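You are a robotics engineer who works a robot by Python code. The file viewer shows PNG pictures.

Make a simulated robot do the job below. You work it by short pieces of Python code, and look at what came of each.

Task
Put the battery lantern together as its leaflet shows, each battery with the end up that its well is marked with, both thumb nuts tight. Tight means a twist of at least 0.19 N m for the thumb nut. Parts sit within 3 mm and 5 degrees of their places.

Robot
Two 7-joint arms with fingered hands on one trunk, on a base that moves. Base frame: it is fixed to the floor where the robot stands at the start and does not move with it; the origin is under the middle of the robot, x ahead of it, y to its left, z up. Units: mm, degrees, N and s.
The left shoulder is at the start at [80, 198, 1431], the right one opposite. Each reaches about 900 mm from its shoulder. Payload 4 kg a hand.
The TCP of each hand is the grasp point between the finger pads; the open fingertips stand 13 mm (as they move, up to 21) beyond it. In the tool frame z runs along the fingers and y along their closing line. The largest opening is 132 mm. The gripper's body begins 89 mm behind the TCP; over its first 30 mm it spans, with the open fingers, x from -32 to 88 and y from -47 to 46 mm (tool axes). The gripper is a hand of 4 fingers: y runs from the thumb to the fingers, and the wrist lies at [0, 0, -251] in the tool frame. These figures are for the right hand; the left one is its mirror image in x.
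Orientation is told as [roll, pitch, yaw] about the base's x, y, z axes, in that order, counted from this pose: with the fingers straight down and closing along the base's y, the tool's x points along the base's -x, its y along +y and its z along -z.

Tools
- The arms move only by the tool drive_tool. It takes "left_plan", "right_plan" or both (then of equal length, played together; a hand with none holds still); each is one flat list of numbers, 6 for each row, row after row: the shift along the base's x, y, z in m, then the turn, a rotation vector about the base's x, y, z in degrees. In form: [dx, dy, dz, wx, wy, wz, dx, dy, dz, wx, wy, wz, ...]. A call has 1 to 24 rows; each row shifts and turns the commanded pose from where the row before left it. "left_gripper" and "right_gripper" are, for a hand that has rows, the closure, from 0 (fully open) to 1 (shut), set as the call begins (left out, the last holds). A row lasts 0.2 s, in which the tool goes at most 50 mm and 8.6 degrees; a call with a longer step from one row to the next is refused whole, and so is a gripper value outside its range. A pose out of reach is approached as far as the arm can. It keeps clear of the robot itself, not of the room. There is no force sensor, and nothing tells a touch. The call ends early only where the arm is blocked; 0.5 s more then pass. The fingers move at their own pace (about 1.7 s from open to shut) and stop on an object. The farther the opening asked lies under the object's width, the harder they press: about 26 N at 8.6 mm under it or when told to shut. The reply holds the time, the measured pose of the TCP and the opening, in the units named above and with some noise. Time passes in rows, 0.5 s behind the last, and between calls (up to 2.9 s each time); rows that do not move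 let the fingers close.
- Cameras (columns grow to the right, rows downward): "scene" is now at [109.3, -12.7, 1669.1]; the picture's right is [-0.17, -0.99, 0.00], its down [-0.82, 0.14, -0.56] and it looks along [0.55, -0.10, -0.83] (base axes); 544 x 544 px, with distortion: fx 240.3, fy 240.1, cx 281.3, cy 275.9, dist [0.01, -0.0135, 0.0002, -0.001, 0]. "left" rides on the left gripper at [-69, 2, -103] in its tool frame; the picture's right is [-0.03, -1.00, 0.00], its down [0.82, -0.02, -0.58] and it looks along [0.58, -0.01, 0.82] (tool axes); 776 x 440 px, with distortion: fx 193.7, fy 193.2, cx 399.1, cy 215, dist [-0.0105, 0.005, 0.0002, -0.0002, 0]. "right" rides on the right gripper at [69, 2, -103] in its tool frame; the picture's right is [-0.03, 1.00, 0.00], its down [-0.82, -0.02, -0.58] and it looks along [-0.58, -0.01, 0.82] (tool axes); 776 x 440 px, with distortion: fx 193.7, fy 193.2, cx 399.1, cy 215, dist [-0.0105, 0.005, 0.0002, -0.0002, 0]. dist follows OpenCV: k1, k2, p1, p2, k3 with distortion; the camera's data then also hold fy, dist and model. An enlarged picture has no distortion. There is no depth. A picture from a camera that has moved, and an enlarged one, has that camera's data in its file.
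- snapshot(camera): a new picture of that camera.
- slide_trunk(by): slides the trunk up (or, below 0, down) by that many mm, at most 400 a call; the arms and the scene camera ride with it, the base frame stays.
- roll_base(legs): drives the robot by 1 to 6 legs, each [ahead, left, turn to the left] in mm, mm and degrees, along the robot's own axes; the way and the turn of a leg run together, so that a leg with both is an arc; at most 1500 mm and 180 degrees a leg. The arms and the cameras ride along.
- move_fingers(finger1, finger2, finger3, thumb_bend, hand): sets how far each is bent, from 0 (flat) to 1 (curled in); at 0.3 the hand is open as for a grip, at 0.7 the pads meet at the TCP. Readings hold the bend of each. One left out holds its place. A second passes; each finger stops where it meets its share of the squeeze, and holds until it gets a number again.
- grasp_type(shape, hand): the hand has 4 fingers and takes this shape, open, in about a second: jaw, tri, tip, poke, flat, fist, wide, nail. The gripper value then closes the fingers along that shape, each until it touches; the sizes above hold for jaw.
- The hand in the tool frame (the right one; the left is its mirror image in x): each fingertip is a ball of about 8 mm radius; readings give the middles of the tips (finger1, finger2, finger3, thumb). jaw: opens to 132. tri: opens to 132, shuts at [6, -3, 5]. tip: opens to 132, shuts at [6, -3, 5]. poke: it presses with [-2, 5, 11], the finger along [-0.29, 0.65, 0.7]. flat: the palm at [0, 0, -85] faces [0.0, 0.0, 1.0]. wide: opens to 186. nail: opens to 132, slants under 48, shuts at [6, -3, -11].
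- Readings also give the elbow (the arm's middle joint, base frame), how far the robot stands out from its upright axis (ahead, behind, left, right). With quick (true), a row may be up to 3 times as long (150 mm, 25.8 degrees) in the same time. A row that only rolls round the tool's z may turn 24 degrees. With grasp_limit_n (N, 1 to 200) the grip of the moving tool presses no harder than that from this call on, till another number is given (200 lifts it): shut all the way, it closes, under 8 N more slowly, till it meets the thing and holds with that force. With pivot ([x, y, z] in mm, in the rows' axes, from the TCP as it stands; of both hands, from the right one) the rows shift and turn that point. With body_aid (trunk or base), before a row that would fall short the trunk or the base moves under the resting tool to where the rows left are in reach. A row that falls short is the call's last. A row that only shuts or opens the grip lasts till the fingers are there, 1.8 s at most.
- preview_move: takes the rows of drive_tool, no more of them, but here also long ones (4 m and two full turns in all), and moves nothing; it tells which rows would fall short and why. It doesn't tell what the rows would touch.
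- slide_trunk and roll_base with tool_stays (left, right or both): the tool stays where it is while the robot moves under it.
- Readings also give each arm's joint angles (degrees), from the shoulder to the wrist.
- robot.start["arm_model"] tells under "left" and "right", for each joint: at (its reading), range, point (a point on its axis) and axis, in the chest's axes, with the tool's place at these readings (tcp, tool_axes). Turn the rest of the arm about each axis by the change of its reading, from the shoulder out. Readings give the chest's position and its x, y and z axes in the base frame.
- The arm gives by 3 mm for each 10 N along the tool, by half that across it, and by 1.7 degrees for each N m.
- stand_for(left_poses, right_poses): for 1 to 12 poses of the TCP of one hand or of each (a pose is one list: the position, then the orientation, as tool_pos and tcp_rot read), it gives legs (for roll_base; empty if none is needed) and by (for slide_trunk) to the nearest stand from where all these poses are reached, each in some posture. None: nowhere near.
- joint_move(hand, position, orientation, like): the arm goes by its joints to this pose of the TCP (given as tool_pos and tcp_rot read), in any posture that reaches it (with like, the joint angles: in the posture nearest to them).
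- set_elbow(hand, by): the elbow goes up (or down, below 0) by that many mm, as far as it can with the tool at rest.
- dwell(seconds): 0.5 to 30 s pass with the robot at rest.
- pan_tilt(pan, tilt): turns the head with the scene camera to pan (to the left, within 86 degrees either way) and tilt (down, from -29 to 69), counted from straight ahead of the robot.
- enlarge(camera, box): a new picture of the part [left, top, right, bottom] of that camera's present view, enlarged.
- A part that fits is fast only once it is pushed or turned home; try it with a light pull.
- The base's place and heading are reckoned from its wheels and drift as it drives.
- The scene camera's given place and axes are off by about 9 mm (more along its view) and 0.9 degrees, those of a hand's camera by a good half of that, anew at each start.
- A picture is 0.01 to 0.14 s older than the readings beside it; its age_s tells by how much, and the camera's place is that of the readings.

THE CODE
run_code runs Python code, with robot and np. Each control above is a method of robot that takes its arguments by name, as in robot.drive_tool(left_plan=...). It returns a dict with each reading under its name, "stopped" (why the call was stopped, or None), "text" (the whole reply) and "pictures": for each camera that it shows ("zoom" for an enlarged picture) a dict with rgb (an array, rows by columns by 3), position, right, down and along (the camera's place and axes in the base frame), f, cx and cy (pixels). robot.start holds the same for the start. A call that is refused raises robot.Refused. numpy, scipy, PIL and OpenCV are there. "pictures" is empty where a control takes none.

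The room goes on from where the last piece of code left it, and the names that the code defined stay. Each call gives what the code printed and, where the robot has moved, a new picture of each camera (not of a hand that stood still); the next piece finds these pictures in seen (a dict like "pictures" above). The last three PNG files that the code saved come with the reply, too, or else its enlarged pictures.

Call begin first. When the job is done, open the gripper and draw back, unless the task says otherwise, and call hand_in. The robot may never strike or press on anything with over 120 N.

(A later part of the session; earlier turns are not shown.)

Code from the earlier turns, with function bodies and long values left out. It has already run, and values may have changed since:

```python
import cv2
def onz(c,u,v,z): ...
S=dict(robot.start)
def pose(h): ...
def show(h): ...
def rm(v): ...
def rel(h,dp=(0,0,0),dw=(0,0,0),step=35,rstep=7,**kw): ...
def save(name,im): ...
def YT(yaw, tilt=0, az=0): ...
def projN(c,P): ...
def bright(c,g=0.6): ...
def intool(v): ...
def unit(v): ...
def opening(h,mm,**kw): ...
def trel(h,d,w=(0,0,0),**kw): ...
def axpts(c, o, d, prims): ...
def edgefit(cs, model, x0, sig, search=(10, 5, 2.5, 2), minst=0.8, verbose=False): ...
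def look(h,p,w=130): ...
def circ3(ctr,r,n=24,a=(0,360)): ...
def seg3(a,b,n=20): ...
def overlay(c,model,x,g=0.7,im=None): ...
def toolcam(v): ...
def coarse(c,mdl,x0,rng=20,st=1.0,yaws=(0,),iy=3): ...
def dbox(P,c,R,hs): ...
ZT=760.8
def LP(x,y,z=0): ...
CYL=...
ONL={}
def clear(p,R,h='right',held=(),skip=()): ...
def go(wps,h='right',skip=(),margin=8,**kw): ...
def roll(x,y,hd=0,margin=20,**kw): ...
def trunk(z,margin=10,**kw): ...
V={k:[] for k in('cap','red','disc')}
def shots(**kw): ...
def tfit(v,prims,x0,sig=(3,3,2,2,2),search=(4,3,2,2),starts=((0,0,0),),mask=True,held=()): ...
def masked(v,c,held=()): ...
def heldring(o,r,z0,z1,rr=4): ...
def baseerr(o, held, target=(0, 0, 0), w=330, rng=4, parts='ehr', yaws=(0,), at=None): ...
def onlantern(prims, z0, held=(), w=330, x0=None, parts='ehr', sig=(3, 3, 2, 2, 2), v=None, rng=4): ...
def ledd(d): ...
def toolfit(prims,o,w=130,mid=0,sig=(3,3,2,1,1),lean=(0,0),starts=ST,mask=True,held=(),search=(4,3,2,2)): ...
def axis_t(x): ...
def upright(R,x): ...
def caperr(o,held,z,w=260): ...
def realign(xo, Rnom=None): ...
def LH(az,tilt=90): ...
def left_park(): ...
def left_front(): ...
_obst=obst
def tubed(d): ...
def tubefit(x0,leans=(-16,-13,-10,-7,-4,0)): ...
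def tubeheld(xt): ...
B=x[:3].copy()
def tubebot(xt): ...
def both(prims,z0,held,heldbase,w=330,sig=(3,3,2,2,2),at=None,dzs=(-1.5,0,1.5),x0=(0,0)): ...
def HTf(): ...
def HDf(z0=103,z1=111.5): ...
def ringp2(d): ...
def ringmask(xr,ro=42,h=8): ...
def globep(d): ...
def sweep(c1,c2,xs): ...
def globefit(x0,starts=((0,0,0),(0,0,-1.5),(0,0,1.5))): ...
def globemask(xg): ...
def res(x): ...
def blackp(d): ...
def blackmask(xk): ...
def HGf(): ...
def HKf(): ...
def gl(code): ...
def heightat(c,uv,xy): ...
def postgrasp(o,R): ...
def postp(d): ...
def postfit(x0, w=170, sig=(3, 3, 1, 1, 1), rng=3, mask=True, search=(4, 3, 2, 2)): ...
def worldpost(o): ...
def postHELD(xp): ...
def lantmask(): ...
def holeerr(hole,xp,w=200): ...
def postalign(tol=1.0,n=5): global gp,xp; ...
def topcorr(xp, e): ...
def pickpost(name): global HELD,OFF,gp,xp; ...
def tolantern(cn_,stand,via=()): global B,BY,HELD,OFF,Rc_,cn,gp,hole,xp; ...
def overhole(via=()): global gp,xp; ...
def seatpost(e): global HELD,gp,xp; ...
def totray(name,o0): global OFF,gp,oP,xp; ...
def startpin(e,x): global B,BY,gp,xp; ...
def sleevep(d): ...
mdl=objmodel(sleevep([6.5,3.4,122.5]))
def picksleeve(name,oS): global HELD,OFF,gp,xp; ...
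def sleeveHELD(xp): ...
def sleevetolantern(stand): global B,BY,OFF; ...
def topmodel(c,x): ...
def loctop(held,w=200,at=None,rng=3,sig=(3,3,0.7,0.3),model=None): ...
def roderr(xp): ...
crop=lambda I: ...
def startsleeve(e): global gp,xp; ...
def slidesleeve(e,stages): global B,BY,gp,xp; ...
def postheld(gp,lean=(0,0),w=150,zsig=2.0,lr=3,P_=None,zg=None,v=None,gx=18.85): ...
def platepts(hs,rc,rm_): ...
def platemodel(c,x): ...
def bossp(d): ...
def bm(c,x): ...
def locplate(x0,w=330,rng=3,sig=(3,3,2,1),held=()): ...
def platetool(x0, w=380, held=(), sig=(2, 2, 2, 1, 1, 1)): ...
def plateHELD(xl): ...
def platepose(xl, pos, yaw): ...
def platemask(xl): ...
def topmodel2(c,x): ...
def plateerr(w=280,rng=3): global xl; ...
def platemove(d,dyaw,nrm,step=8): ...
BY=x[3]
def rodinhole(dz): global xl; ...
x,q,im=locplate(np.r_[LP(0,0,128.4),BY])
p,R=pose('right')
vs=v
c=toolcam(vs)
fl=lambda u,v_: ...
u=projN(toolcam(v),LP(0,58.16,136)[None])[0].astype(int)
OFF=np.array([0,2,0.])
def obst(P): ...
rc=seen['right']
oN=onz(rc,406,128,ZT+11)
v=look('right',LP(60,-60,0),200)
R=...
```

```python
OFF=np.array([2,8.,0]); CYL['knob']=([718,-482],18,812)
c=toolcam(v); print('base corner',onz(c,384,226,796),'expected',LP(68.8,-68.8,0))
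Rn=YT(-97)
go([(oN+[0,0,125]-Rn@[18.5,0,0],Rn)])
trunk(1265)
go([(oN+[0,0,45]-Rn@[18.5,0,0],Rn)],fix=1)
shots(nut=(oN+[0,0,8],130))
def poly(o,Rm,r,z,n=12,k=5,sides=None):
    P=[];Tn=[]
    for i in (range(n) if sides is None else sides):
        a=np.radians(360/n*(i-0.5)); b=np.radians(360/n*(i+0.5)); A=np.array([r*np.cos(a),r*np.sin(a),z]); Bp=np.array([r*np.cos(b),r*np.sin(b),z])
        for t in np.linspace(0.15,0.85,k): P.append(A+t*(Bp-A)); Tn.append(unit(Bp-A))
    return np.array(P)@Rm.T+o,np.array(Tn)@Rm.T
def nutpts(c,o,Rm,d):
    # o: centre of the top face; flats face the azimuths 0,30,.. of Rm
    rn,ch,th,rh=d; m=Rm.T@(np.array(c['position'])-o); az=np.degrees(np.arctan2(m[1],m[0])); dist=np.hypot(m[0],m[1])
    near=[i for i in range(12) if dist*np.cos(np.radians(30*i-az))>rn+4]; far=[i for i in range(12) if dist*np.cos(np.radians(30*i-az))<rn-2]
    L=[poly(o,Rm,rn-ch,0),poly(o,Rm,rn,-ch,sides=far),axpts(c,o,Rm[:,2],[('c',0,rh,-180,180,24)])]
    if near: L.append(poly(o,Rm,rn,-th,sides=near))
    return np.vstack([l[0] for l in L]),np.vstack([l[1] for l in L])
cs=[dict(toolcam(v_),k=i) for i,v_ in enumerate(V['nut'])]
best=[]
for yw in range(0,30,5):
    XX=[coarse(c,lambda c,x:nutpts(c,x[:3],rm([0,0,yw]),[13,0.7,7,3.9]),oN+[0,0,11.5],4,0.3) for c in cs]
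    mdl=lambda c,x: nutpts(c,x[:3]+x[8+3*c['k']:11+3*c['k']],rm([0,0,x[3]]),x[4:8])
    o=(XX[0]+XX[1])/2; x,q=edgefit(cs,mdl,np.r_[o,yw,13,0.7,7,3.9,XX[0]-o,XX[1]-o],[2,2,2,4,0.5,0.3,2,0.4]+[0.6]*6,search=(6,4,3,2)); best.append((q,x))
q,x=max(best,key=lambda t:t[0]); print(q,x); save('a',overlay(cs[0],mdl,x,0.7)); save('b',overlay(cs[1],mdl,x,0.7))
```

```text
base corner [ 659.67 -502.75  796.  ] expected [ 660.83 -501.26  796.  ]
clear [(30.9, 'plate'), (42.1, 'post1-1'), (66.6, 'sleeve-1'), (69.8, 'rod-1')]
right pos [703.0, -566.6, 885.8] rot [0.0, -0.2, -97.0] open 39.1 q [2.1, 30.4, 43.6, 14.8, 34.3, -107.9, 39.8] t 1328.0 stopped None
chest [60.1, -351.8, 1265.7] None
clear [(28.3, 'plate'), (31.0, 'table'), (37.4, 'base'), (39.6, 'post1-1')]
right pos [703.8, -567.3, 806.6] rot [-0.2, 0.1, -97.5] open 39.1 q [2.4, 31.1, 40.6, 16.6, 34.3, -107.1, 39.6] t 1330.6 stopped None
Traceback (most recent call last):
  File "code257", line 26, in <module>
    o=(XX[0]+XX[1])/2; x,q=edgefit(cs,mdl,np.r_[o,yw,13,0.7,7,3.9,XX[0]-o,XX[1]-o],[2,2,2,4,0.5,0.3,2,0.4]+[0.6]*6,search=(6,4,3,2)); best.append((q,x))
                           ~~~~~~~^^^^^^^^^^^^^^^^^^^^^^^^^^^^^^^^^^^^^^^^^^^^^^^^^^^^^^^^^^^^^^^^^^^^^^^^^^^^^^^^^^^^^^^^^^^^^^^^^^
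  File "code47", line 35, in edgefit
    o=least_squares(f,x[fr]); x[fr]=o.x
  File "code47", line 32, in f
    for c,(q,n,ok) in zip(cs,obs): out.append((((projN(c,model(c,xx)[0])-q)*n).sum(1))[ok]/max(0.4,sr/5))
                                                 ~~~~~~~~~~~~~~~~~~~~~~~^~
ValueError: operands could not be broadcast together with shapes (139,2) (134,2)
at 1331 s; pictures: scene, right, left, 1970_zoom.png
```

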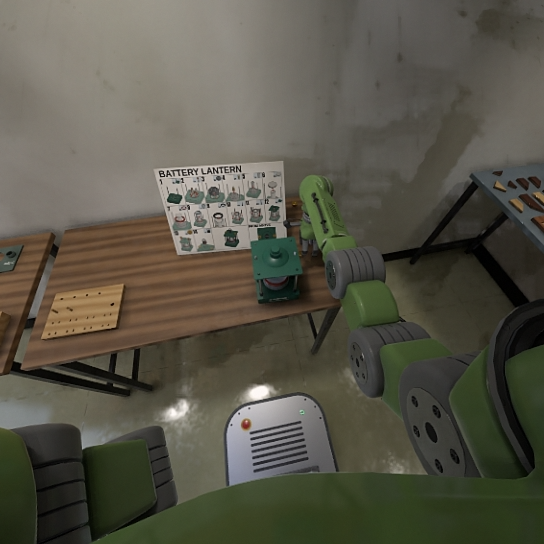

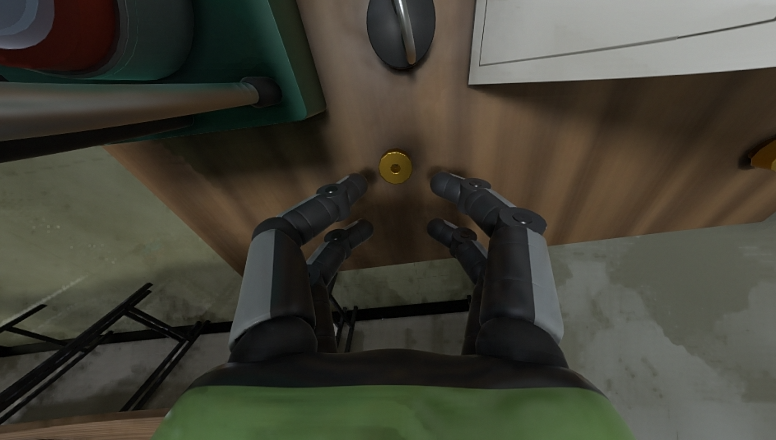

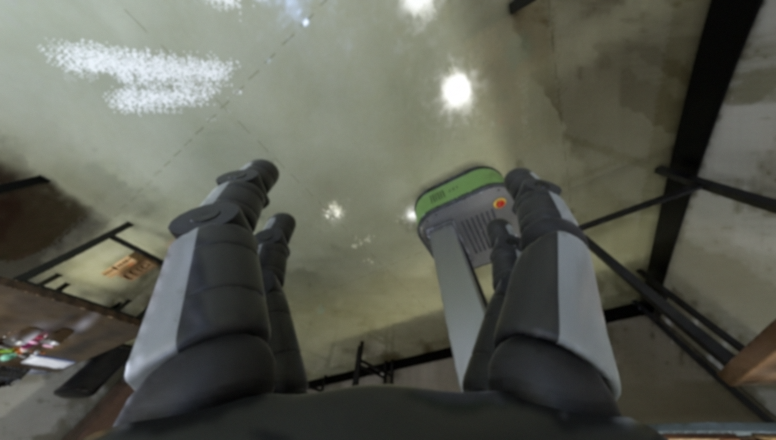

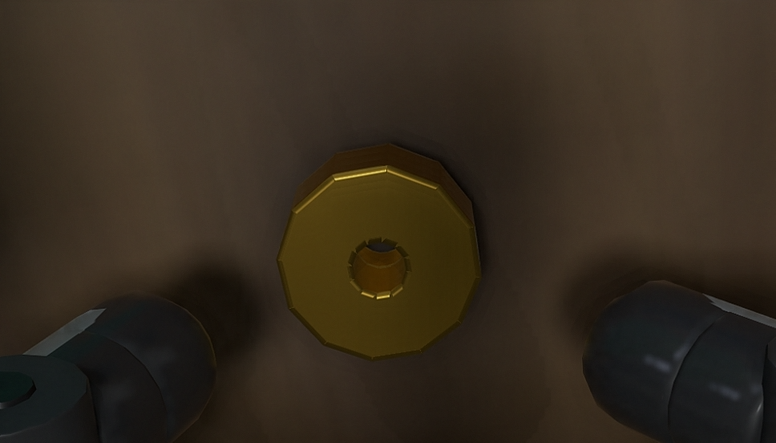

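```python
def nutsides(c,o,Rm,rn=13):
    m=Rm.T@(np.array(c['position'])-o); az=np.degrees(np.arctan2(m[1],m[0])); dist=np.hypot(m[0],m[1])
    return [i for i in range(12) if dist*np.cos(np.radians(30*i-az))>rn+8],[i for i in range(12) if dist*np.cos(np.radians(30*i-az))<rn-2]
def nutpts(c,o,Rm,d,sides):
    rn,ch,th,rh=d; near,far=sides
    L=[poly(o,Rm,rn-ch,0),poly(o,Rm,rn,-ch,sides=far),axpts(c,o,Rm[:,2],[('c',0,rh,-180,180,24)])]
    if near: L.append(poly(o,Rm,rn,-th,sides=near))
    return np.vstack([l[0] for l in L]),np.vstack([l[1] for l in L])
best=[]
for yw in range(0,30,5):
  for th in(7,9):
    sd=[nutsides(c,oN+[0,0,12],rm([0,0,yw])) for c in cs]
    XX=[coarse(c,lambda c,x:nutpts(c,x[:3],rm([0,0,yw]),[12.6,0.7,th,3.9],sd[c['k']]),oN+[0,0,12],4,0.3) for c in cs]
    mdl=lambda c,x,sd=sd: nutpts(c,x[:3]+x[8+3*c['k']:11+3*c['k']],rm([0,0,x[3]]),x[4:8],sd[c['k']])
    o=(XX[0]+XX[1])/2; x,q=edgefit(cs,mdl,np.r_[o,yw,12.6,0.7,th,3.9,XX[0]-o,XX[1]-o],[2,2,2,4,0.5,0.3,2,0.4]+[0.6]*6,search=(6,4,3,2)); best.append((q,x,mdl))
q,x,mdl=max(best,key=lambda t:t[0]); print(q,x); save('a',overlay(cs[0],mdl,x,0.7)); save('b',overlay(cs[1],mdl,x,0.7))
```

```text
0.9136690647482014 [ 702.92 -548.23  773.27    1.16   12.5    -0.01    1.01    3.94   -0.27    0.01   -0.47    0.26    0.07    0.51]
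at 1331 s; pictures: a.png, b.png
```

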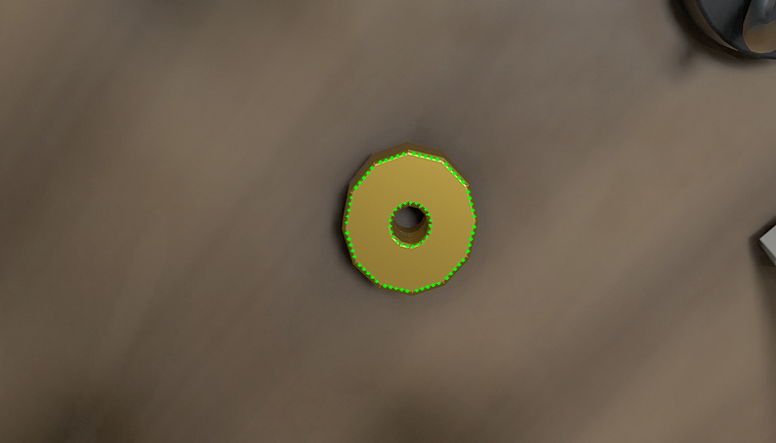

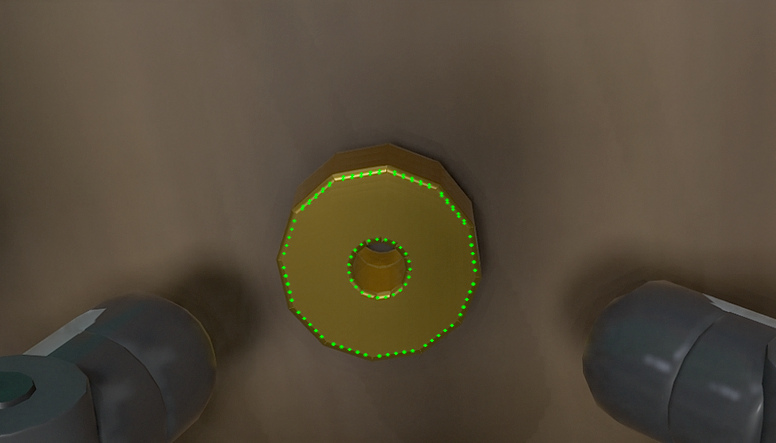

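```python
x0=x.copy(); best=[]
sd=[nutsides(c,x0[:3],rm([0,0,x0[3]])) for c in cs]
mdl=lambda c,x: nutpts(c,x[:3]+x[8+3*c['k']:11+3*c['k']],rm([0,0,x[3]]),x[4:8],sd[c['k']])
for th in(7,8,9,10,11):
    x=x0.copy(); x[4:7]=[13.1,0.6,th]; x,q=edgefit(cs,mdl,x,[2,2,2,4,0.2,0,1,0.4]+[0.6]*6,search=(3,2,2)); best.append((q,x)); print(q,x[:8])
q,x=max(best,key=lambda t:t[0]); save('b',overlay(cs[1],mdl,x,0.7)); ND=x[4:8].copy(); xN=np.r_[x[:3]+x[11:14],x[3]]
```

```text
0.6593406593406593 [ 702.93 -548.14  773.57    1.1    13.09    0.6     8.96    3.93]
0.6593406593406593 [ 702.93 -548.16  773.48    1.13   13.09    0.6     8.95    3.94]
0.652014652014652 [ 702.94 -548.18  773.42    1.14   13.1     0.6     9.04    3.95]
0.6446886446886447 [ 702.94 -548.2   773.34    1.13   13.1     0.6     9.06    3.95]
0.6776556776556777 [ 702.95 -548.22  773.28    1.14   13.11    0.6     9.08    3.95]
at 1331 s; pictures: b.png
```

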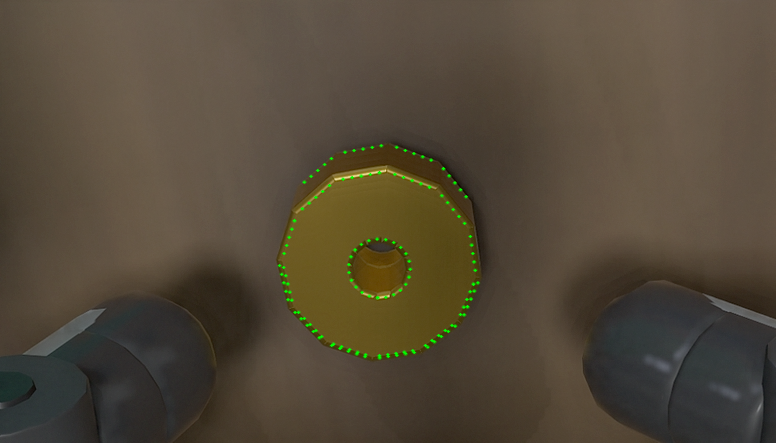

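```python
ND=np.array([13.1,0.6,9.0,3.95]); NH=12.9
def locnut(x0,w=130,rng=3,yaws=(0,),sig=(2,2,1,4),held=(),mask=True):
    v=look('right',x0[:3],w); c=masked(v,toolcam(v),held) if mask else toolcam(v); out=[]
    for yw in yaws:
        sd=nutsides(c,x0[:3],rm([0,0,x0[3]+yw])); mdl=lambda c,x,sd=sd: nutpts(c,x[:3],rm([0,0,x[3]]),ND,sd)
        x=coarse(c,mdl,np.r_[x0[:3],x0[3]+yw],rng,0.3) if rng else np.r_[x0[:3],x0[3]+yw]; out.append(edgefit([c],mdl,x,sig,search=(4,3,2,2))+(mdl,))
    x,q,mdl=max(out,key=lambda t:t[1]); p,R=v['tool']; t=R.T@(x[:3]-p)
    print('nut',x,'q %.2f'%q,'in tool',t); return x,t,q,overlay(c,mdl,x,0.7)
def picknut(xN,yaw):
    Rn=YT(yaw)
    go([(xN[:3]+[0,0,20]-Rn@[18.5,0,0],Rn)],fix=1,skip=['table'])
    x,t,q,im=locnut(xN)
    trel('right',t-[18.6,0,2.5],step=6)
    for i in range(3):
        x,t,q,im=locnut(x); d=t-[18.6,0,0.9]
        if abs(d[0])<0.4 and abs(d[1])<0.8 and abs(d[2])<0.5: break
        trel('right',d*[0.8,0.8,0.9])
    return x,t,im
opening('right',36,lim=8)
x,t,im=picknut(xN,xN[3]-90); save('a',im)
```

```text
open 35.4 tips [[17.8, 26.1, 4.8], [-17.8, 26.0, 4.4], [-17.6, -25.0, 5.0], [18.4, -25.4, 5.4]] [0.59, 0.59, 0.6, 0.59]
clear [(19.4, 'plate'), (29.3, 'post1-1'), (38.7, 'base'), (40.7, 'leaflet')]
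right pos [703.7, -565.5, 793.3] rot [0.2, -0.2, -88.9] open 35.4 q [2.1, 31.8, 37.4, 17.9, 33.1, -105.2, 30.5] t 1333.5 stopped None
nut [ 702.62 -546.68  773.94    1.13] q 0.53 in tool [18.91 -0.79 19.29]
nut [ 702.62 -547.38  773.71    1.22] q 0.51 in tool [17.93 -0.24  2.16]
nut [ 702.92 -547.99  772.63    1.3 ] q 0.53 in tool [17.93 -0.64  1.33]
nut [ 702.03 -547.81  773.63    1.3 ] q 0.51 in tool [18.6  -0.12  0.64]
at 1336 s; pictures: scene, right, a.png
```

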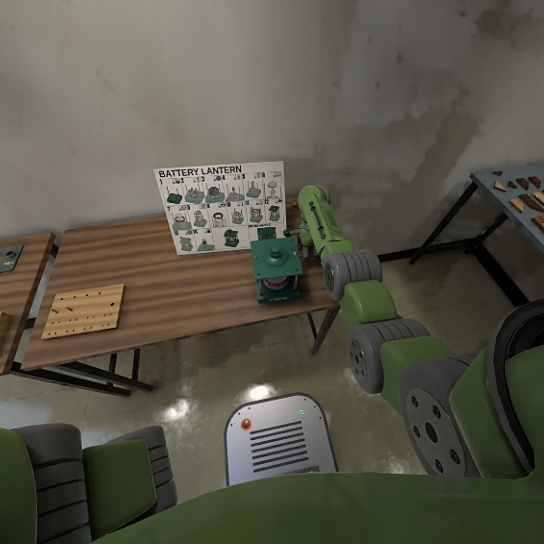

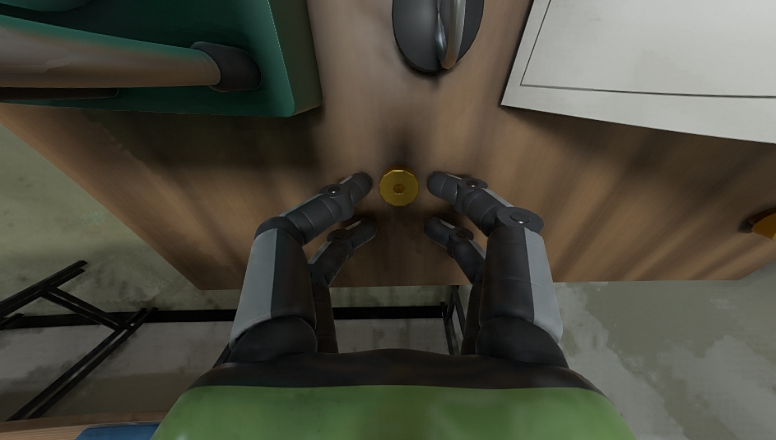

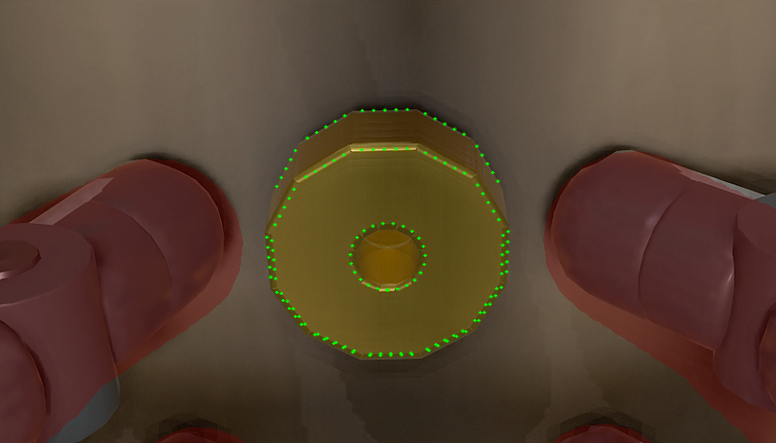

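```python
opening('right',14,lim=8)
rel('right',[0,0,15],step=5)
def nuttool(x0,w=130,sig=(1.5,1.5,1.5,2,2,3),yaws=(0,),rng=1.5):
    # x: top centre in the tool frame, turns about tool x,y,z (flats face +-y at zero)
    p,R=pose('right'); v=look('right',p+R@x0[:3],w); ct=intool(v); m=masked(v,ct); out=[]
    Rb_=np.diag([1.,-1,-1])
    for yw in yaws:
        xx=np.array(x0,float); xx[5]+=yw; sd=nutsides(ct,xx[:3],rm(xx[3:6])@Rb_)
        mdl=lambda c,x,sd=sd: nutpts(c,x[:3],rm(x[3:6])@Rb_,ND,sd)
        xx=coarse(m,mdl,xx,rng,0.25); out.append(edgefit([m],mdl,xx,sig,search=(4,3,2,2))+(mdl,))
    x,q,mdl=max(out,key=lambda t:t[1]); print('nut in tool',x,'q %.2f'%q); return x,q,overlay(m,mdl,x,0.7)
xn,q,im=nuttool(np.array([18.6,0,0.7,0,0,0])); save('a',im); print(S['right_fingertips'])
```

```text
open 18.9 tips [[17.8, 17.4, 5.4], [-18.3, 6.9, 1.1], [-18.1, -6.9, 1.1], [17.8, -18.2, 4.8]] [0.64, 0.71, 0.71, 0.64]
nut in tool [19.06 -0.06  0.2  -0.36  0.27 -0.14] q 0.49
[[17.8, 17.4, 5.4], [-18.3, 6.9, 1.1], [-18.1, -6.9, 1.1], [17.8, -18.2, 4.8]]
at 1339 s; pictures: scene, right, a.png
```

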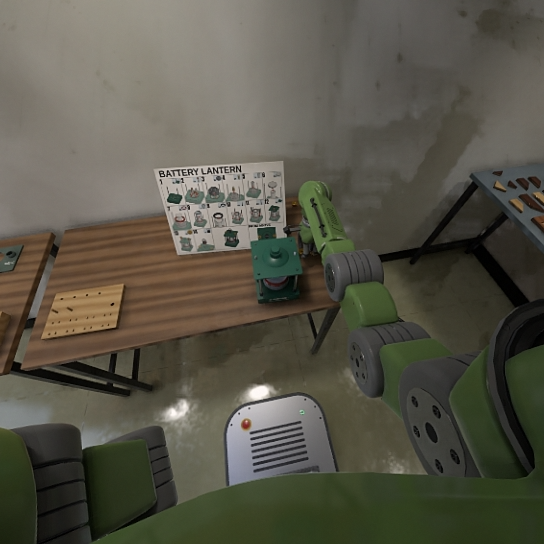

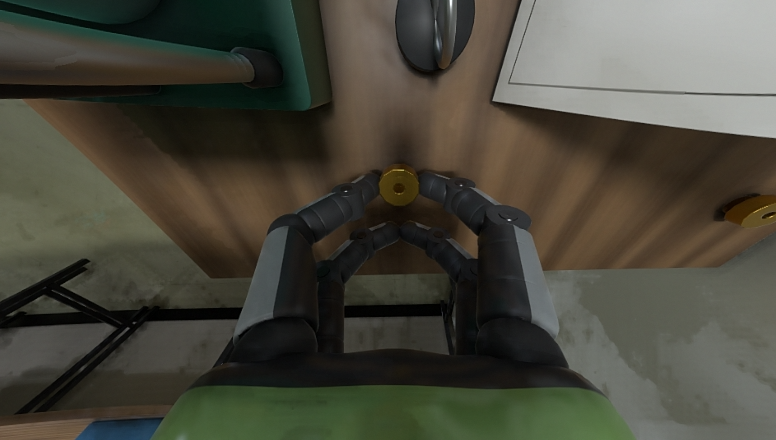

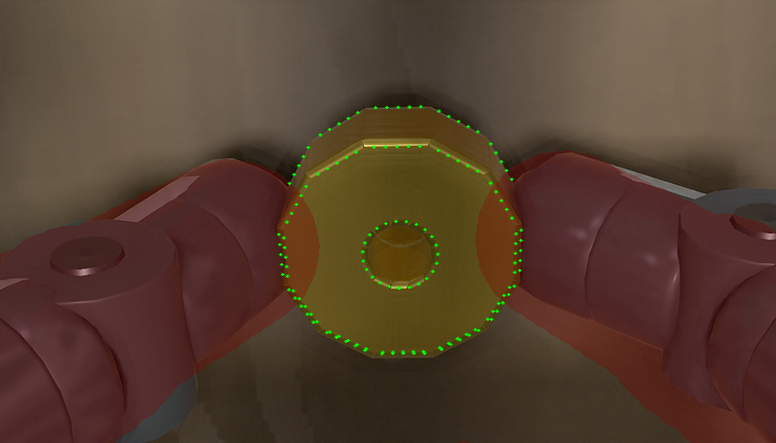

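```python
HELD=[(xn[:3]+[0,0,6.5],xn[:3]+[0,0.01,6.5],9)]
p,R=pose('right')
go([(p+[4,-12,30],R),([705,-580,935],R)],skip=['table'],step=20)
trunk(1350)
rod=np.array([0,-58.16,142.4]); Rn=YT(BY-90)
go([(LP(*(rod+[0,0,70]))-Rn@xn[:3],Rn),(LP(*(rod+[0,0,50]))-Rn@xn[:3],Rn)],fix=1)
PD=[70,3.85,3.85]
def platemodel2(c,x):
    Rz=rm([0,0,x[3]]); L=[]
    for s in(1,-1): L+=[seg3([s*70,-62,0],[s*70,62,0],40),seg3([-62,s*70,0],[62,s*70,0],40)]+[circ3([s*55.2,t*55.2,0],3.9,12) for t in(1,-1)]
    L.append(circ3([0,0,0],39.93,70))
    P=np.vstack([l[0] for l in L])@Rz.T+x[:3]; Tn=np.vstack([l[1] for l in L])@Rz.T
    P2,T2=axpts(c,x[:3],[0,0,1],[('c',27.8,17,-180,180,40)])
    return np.vstack([P,P2]),np.vstack([Tn,T2])
def nutmask(xn): return [('cyl',xn[:3],xn[:3]+[0,0,9.5],13.3)]
PL=np.r_[LP(0,0,128.8),BY]
def locplate2(held=(),w=400,rng=3,yaws=(0,),sig=(3,3,1.5,1)):
    global PL
    p,R=pose('right'); v=look('right',p+R@np.array([62,0,20.]),w); c=masked(v,toolcam(v),held)
    x=coarse(c,platemodel2,PL,rng,0.5,yaws); x,q=edgefit([c],platemodel2,x,sig,search=(4,3,2,2))
    return x,q,v,overlay(c,platemodel2,x,0.7)
x,q,v,im=locplate2(nutmask(xn),rng=8,yaws=(-1,0,1)); print(x,q); save('a',im); PL=x.copy()
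def rodtip(x,rod):
    t0=x[:3]+rm([0,0,x[3]])@np.array([rod[0],rod[1],13.5]); v=look('right',t0,130); c=toolcam(v)
    mdl=lambda c,x: axpts(c,x[:3],[0,0,1],[('c',0,2.05,-180,180,30),('c',-1.6,2.95,100,260,14),('s',-11,-2.5,2.9,10)])
    t=coarse(c,mdl,t0,2,0.15); t,q=edgefit([c],mdl,t,(2,2,0.2),search=(3,2,2)); r_=rm([0,0,-x[3]])@(t-x[:3]); print('rod tip on plate',r_,'q %.2f'%q)
    u=projN(c,t[None])[0].astype(int); im=overlay(c,mdl,t,0.7); return r_,cv2.resize(im[max(0,u[1]-110):u[1]+110,u[0]-190:u[0]+190],None,fx=2,fy=2)
RT,im=rodtip(x,rod); save('b',im)
```

```text
clear [(18.1, 'plate'), (28.4, 'post1-1'), (41.8, 'base'), (46.1, 'leaflet')]
right pos [704.3, -581.4, 934.1] rot [0.2, -0.1, -88.9] open 18.9 q [3.6, 31.9, 57.8, 13.3, 46.2, -128.9, 42.1] t 1341.7 stopped None
chest [60.0, -351.5, 1347.6] None
clear [(34.9, 'rod-1'), (40.0, 'spigot'), (41.3, 'boss'), (48.0, 'dome')]
right pos [591.4, -506.4, 987.7] rot [0.4, -0.3, -92.4] open 18.9 q [-5.0, -7.9, 86.5, 28.9, 51.3, -136.7, 59.4] t 1346.6 stopped None
[ 594.76 -430.36  924.51   -2.09] 0.6666666666666666
rod tip on plate [  0.09 -57.76  13.44] q 0.69
at 1347 s; pictures: scene, right, left, a.png, b.png
```

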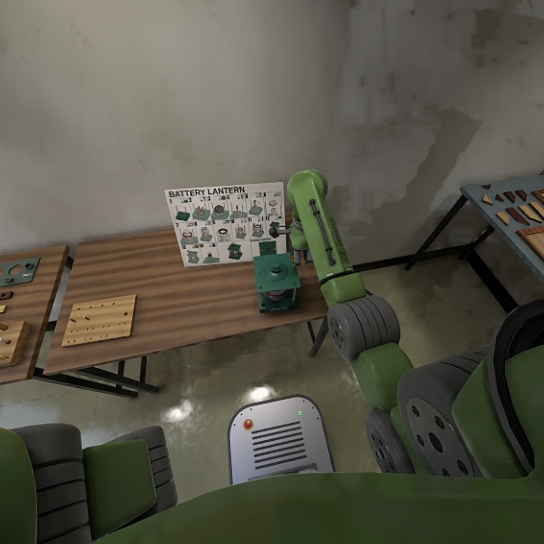

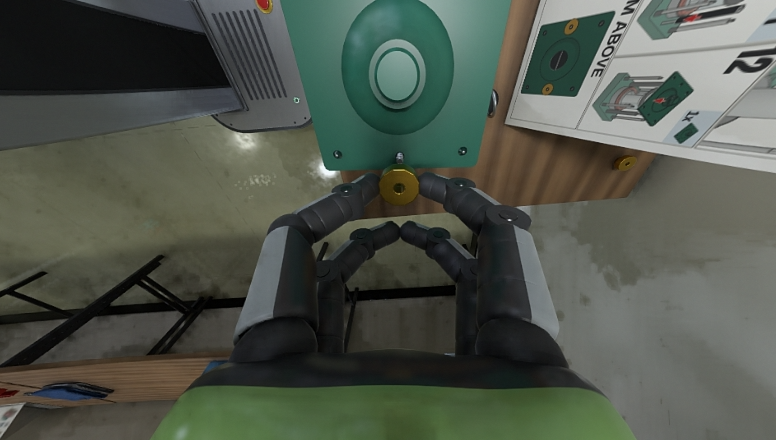

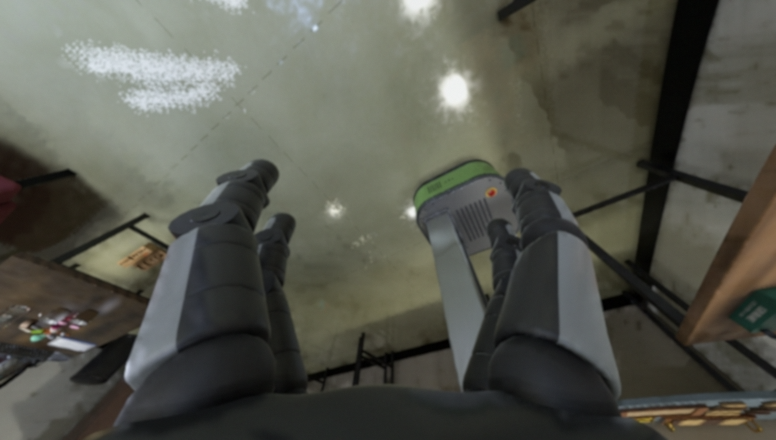

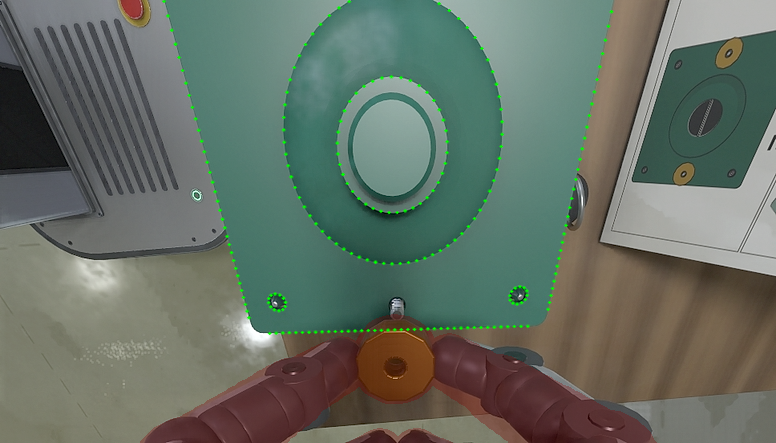

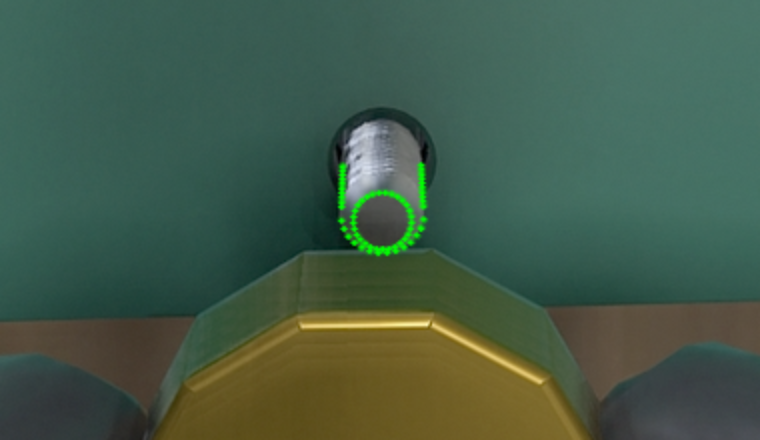

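```python
B[:2]=x[:2]; BY=x[3]
def nuterr(show_=True,fit=True):
    # from the held nut's lower face centre to the rod's tip, and the nut's tilt
    global xn,PL
    if fit: xn,qn,im1=nuttool(xn)
    x,q,v,im=locplate2(nutmask(xn)); p,R=v['tool']
    if q>0.3: PL=x.copy()
    up=R@rm(xn[3:6])@[0,0,-1.]; top=p+R@xn[:3]; bot=top-NH*up; tip=x[:3]+rm([0,0,x[3]])@RT
    e=tip-bot; print('plate',x,'q %.2f'%q,'| nut->tip',e,'gap to plate %.2f'%(bot[2]-x[2]),'axis',up[:2]); return e,up,im
Rn=YT(BY-90+50)
go([(PL[:3]+rm([0,0,BY])@RT+[0,0,NH+12]-Rn@xn[:3],Rn)],skip=['rod-1'],fix=1)
e,up,im=nuterr()
p,R=pose('right'); w=np.degrees(np.cross(up,[0,0,1])); o=R@(xn[:3]+[0,0,NH])
rel('right',e+[0,0,2.5]+o-rm(w)@o,w,step=4)
for i in range(5):
    e,up,im=nuterr()
    if np.linalg.norm(e[:2])<0.4: break
    rel('right',[e[0]*0.7,e[1]*0.7,0])
save('a',im)
```

```text
clear [(21.1, 'boss'), (21.2, 'spigot'), (21.8, 'dome'), (22.5, 'plate')]
right pos [606.6, -500.0, 962.7] rot [0.2, 0.0, -42.1] open 19.2 q [-5.4, -1.7, 72.8, 37.3, 53.0, -138.4, 10.9] t 1349.6 stopped None
nut in tool [19.83  0.28 -1.49 -1.01 -0.91 -0.74] q 0.40
plate [ 594.01 -431.1   924.39   -2.14] q 0.67 | nut->tip [ -0.46  -2.39 -13.47] gap to plate 26.91 axis [-0.03 -0.01]
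nut in tool [19.86  0.28 -1.56 -1.17 -0.84 -0.62] q 0.42
plate [ 593.58 -431.75  924.78   -2.2 ] q 0.56 | nut->tip [ 0.32 -0.3  -1.18] gap to plate 14.62 axis [-0.  0.]
nut in tool [19.86  0.29 -1.55 -1.14 -0.85 -0.61] q 0.41
plate [ 595.26 -431.32  923.79   -2.11] q 0.57 | nut->tip [-0.02  0.11 -0.95] gap to plate 14.39 axis [-0. -0.]
at 1351 s; pictures: scene, right, a.png
```

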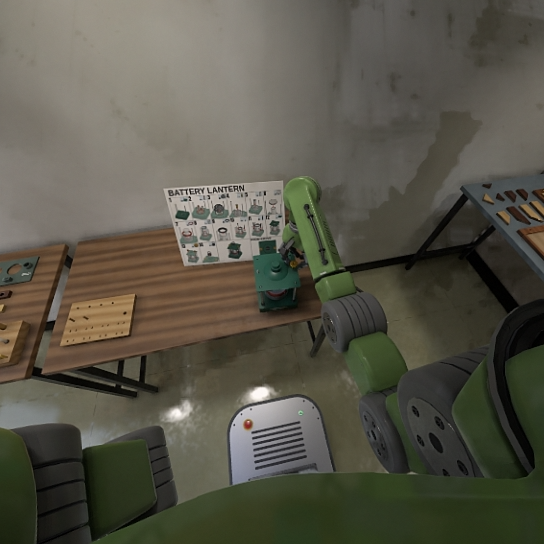

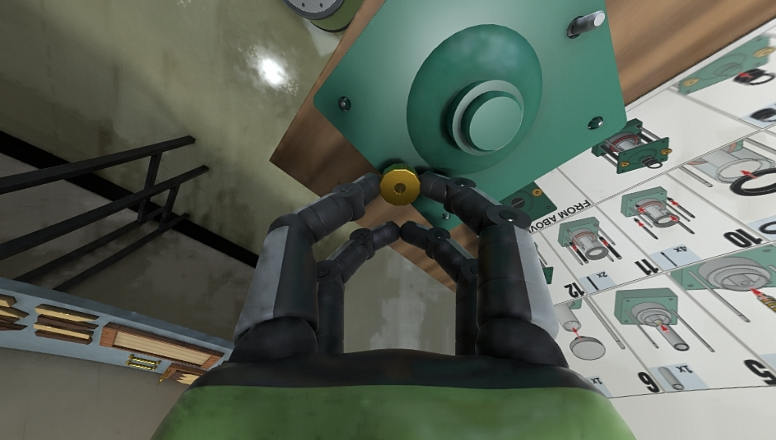

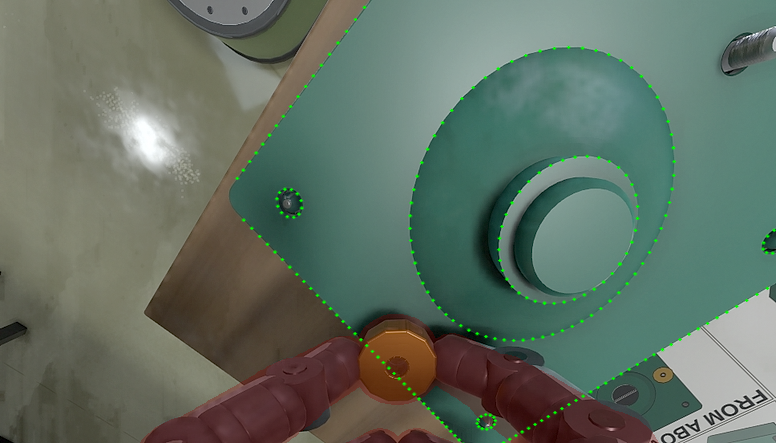

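```python
crop=lambda im: cv2.resize(im[70:400,220:560],None,fx=1.6,fy=1.6,interpolation=cv2.INTER_CUBIC)
xa,qa,ima=nuttool(xn)
xb_,qb,imb=nuttool(np.array([18.9,0.3,0.5,0,0,0]),sig=(1.5,1.5,0,1,1,3))
save('a',np.hstack([crop(ima),crop(imb)])); print(S['right_fingertips'])
```

```text
nut in tool [19.87  0.3  -1.57 -1.13 -0.82 -0.59] q 0.41
nut in tool [19.06  0.29  0.5  -0.91 -0.39 -0.61] q 0.35
[[17.9, 18.6, 5.4], [-18.3, 6.9, 1.1], [-18.1, -6.9, 1.1], [17.1, -17.7, 5.4]]
at 1351 s; pictures: a.png
```

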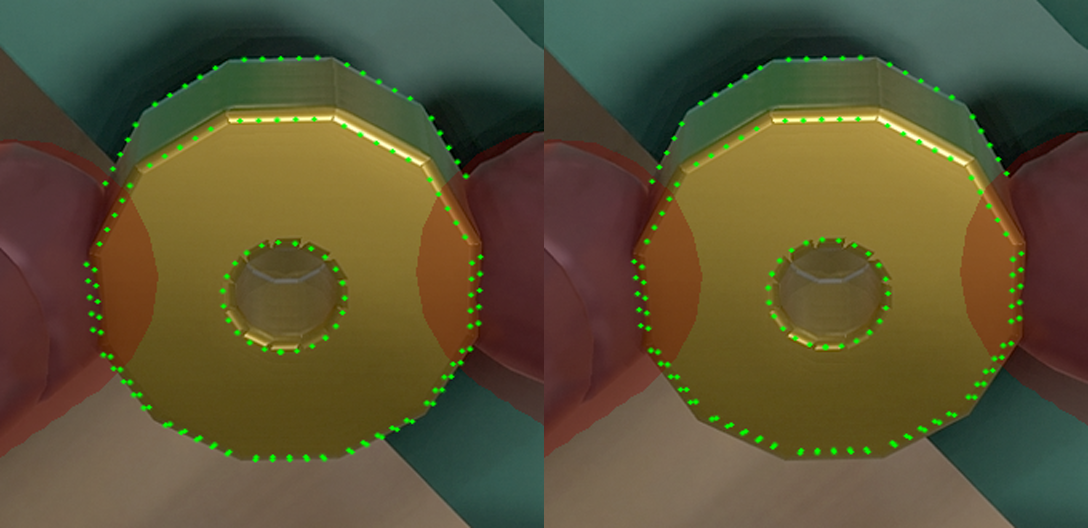

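```python
import inspect
show('right')
print(xn, RT, PL)
r=robot.snapshot(camera='right')
from PIL import Image
Image.fromarray(r['pictures']['right']['rgb']).resize((1552,880)).save('a.png')
```

```text
right pos [607.7, -502.7, 949.3] rot [-1.0, 0.7, -42.1] open 19.2 q [-5.3, -0.1, 70.4, 36.1, 52.1, -137.5, 9.9] t 1351.3 stopped None
[19.86  0.29 -1.55 -1.14 -0.85 -0.61] [  0.09 -57.76  13.44] [ 595.26 -431.32  923.79   -2.11]
at 1351 s; pictures: a.png
```

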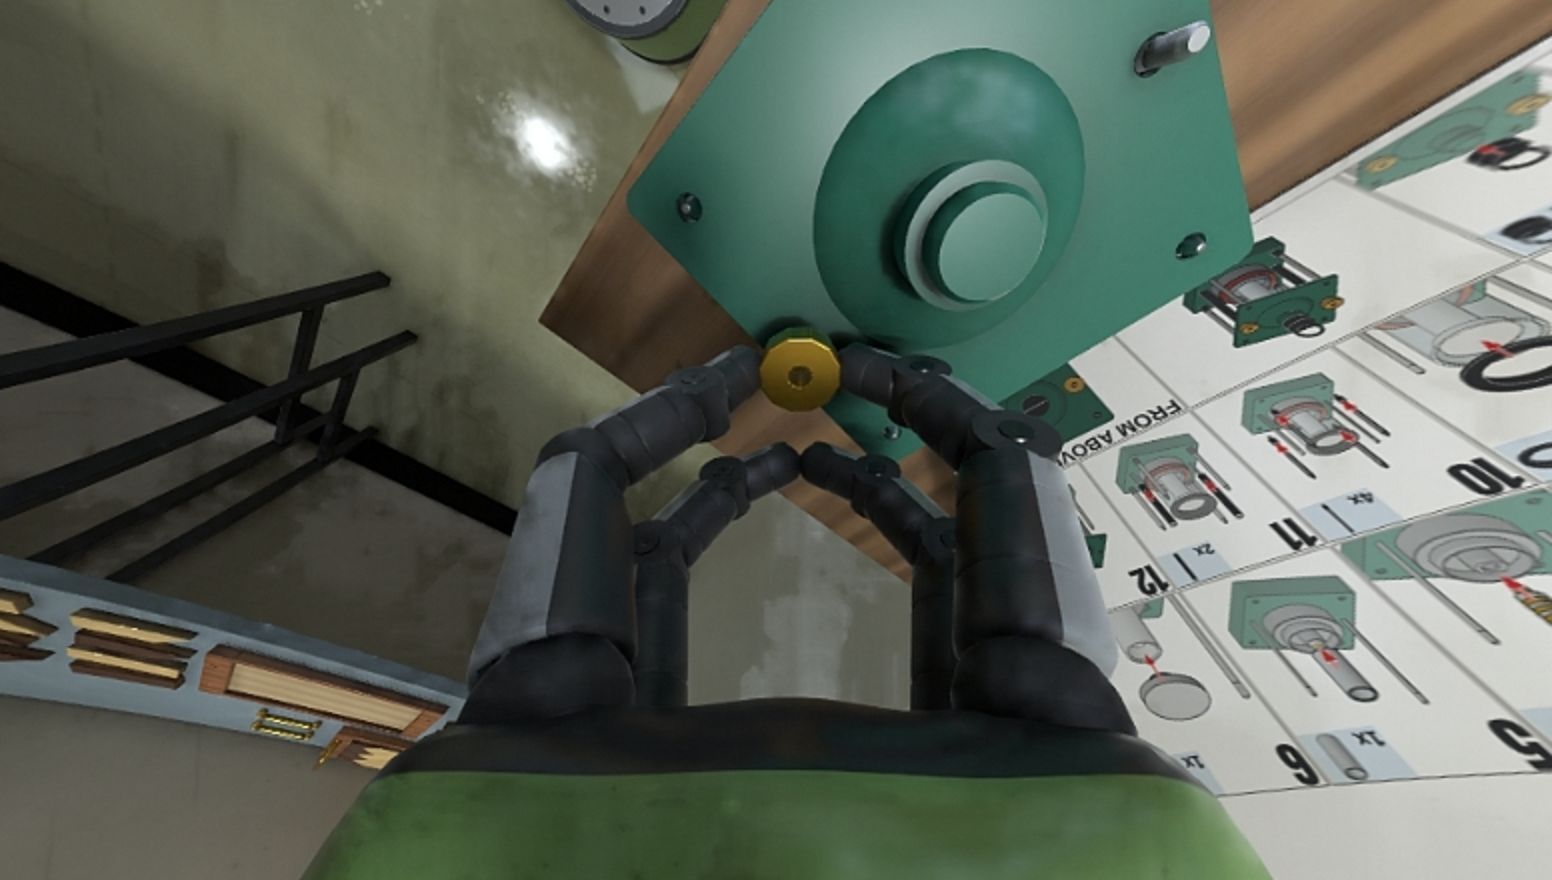

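```python
print(ND,NH)
e,up,im=nuterr()
save('a.png',im)
```

```text
[13.1   0.6   9.    3.95] 12.9
nut in tool [19.87  0.3  -1.57 -1.18 -0.86 -0.68] q 0.40
plate [ 595.26 -431.32  923.79   -2.11] q 0.58 | nut->tip [-0.02  0.1  -0.98] gap to plate 14.42 axis [-0. -0.]
at 1351 s; pictures: a.png.png
```

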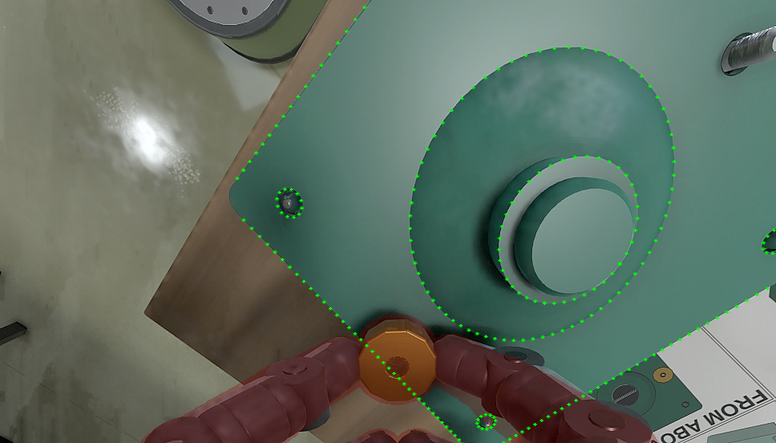

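```python
p,R=pose('right')
rel('right',R@[0.25,0,0]+[0,0,-2.0])
robot.dwell(seconds=0.5)
e,up,im=nuterr()
p,R=pose('right')
z=look('right',p+R@xn[:3],100); save('a',bright(z,0.6)); show('right'); print(S['right_fingertips'])
```

```text
nut in tool [19.86  0.32 -1.56 -1.03 -0.86 -0.73] q 0.42
plate [ 594.8  -429.96  924.5    -2.09] q 0.58 | nut->tip [ 0.54 -0.13  0.84] gap to plate 12.59 axis [-0.  0.]
right pos [606.7, -501.1, 948.2] rot [-1.0, 0.7, -42.1] open 19.2 q [-5.3, -0.4, 70.3, 36.4, 51.9, -137.3, 9.8] t 1352.0 stopped None
[[17.9, 18.6, 5.4], [-18.3, 6.9, 1.1], [-18.1, -6.9, 1.1], [17.1, -17.7, 5.4]]
at 1352 s; pictures: scene, a.png
```

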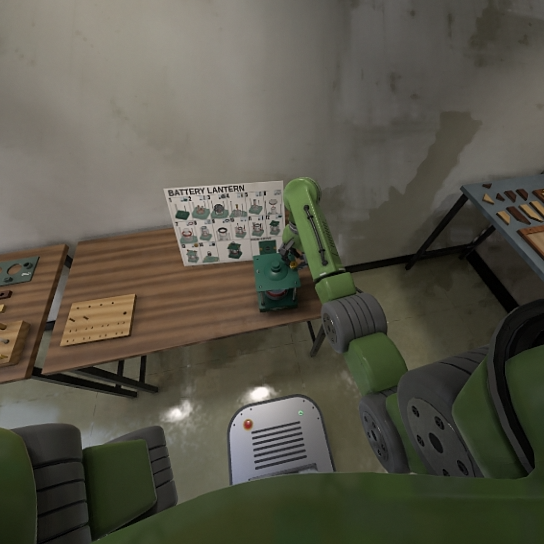

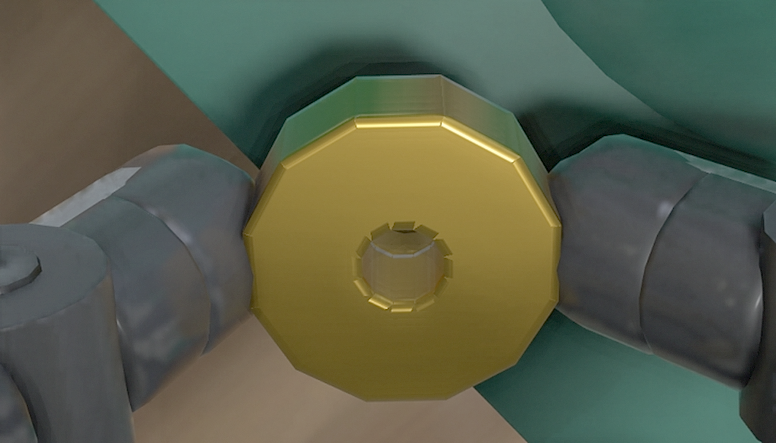

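```python
rel('right',[0.25,0,-1.5])
robot.dwell(seconds=0.5)
e,up,im=nuterr()
p,R=pose('right')
z=look('right',p+R@xn[:3],100); save('a',bright(z,0.6)); show('right'); print(S['right_fingertips'])
```

```text
nut in tool [19.87  0.32 -1.55 -1.14 -0.92 -0.68] q 0.41
plate [ 594.32 -431.35  925.46   -2.11] q 0.55 | nut->tip [-0.28 -0.13  2.41] gap to plate 11.03 axis [-0.  0.]
right pos [607.0, -502.5, 947.6] rot [-1.0, 0.7, -42.1] open 19.2 q [-5.3, -0.1, 69.8, 36.4, 51.6, -136.9, 9.5] t 1352.9 stopped None
[[17.9, 18.6, 5.4], [-18.3, 6.9, 1.1], [-18.1, -6.9, 1.1], [17.1, -17.7, 5.4]]
at 1353 s; pictures: scene, a.png
```

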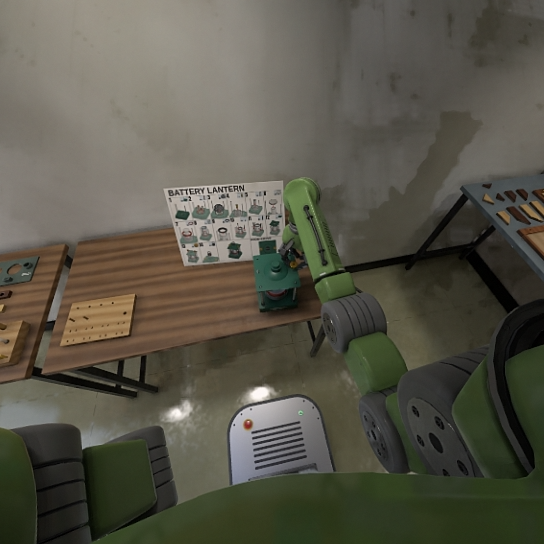

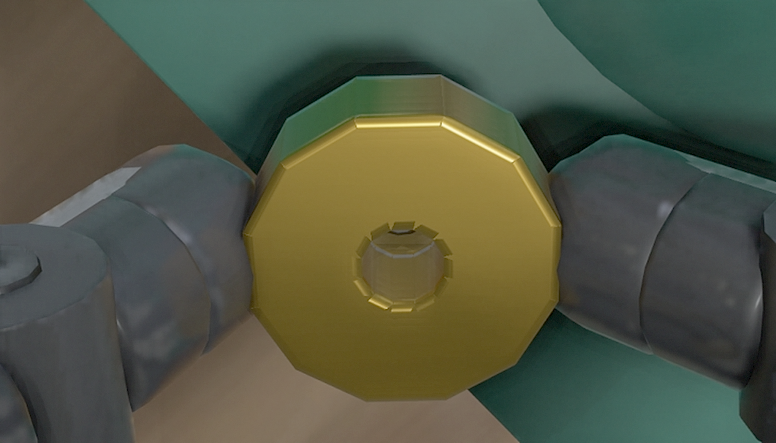

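```python
rel('right',[0,0,-1.5])
robot.dwell(seconds=0.5)
e,up,im=nuterr()
p,R=pose('right')
z=look('right',p+R@xn[:3],100); save('a',bright(z,0.6)); show('right'); print(S['right_fingertips'])
```

```text
nut in tool [19.89  0.34 -1.57 -1.2  -1.11 -0.72] q 0.42
plate [ 596.48 -431.15  924.75   -2.08] q 0.54 | nut->tip [0.16 0.36 3.89] gap to plate 9.55 axis [-0.01  0.  ]
right pos [608.7, -502.8, 945.4] rot [-1.0, 0.7, -42.1] open 19.2 q [-5.2, -0.3, 69.6, 36.6, 51.5, -136.6, 9.2] t 1354.1 stopped None
[[17.9, 18.6, 5.4], [-18.3, 6.9, 1.1], [-18.1, -6.9, 1.1], [17.1, -17.7, 5.4]]
at 1355 s; pictures: scene, a.png
```

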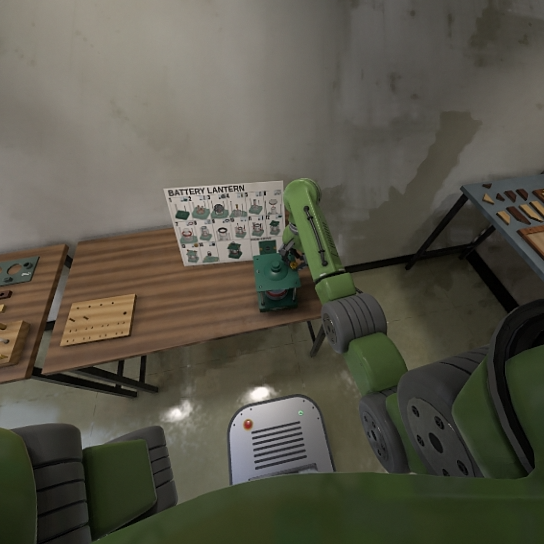

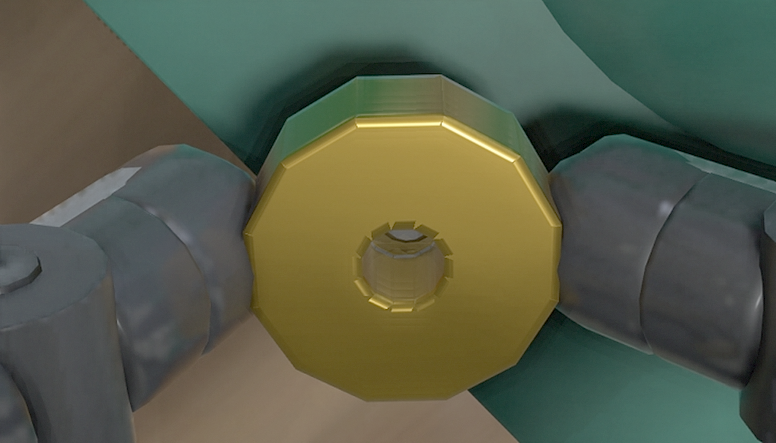

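```python
def nstep(d):
    rel('right',d)
    robot.dwell(seconds=0.5)
    e,up,im=nuterr()
    p,R=pose('right')
    z=look('right',p+R@xn[:3],100); save('a',bright(z,0.6)); show('right'); print(S['right_fingertips'])
    return e
e=nstep([0,0.15,-1.5])
```

```text
nut in tool [19.92  0.37 -1.6  -1.28 -1.33 -0.68] q 0.39
plate [ 595.06 -431.8   925.83   -2.08] q 0.52 | nut->tip [ 0.4  -0.11  5.33] gap to plate 8.11 axis [-0.01  0.  ]
right pos [607.0, -503.0, 945.0] rot [-1.0, 0.7, -42.1] open 19.2 q [-5.3, -0.3, 69.6, 36.6, 51.4, -136.5, 9.2] t 1355.2 stopped None
[[17.9, 18.6, 5.4], [-18.3, 6.9, 1.1], [-18.1, -6.9, 1.1], [17.1, -17.7, 5.4]]
at 1356 s; pictures: scene, a.png
```

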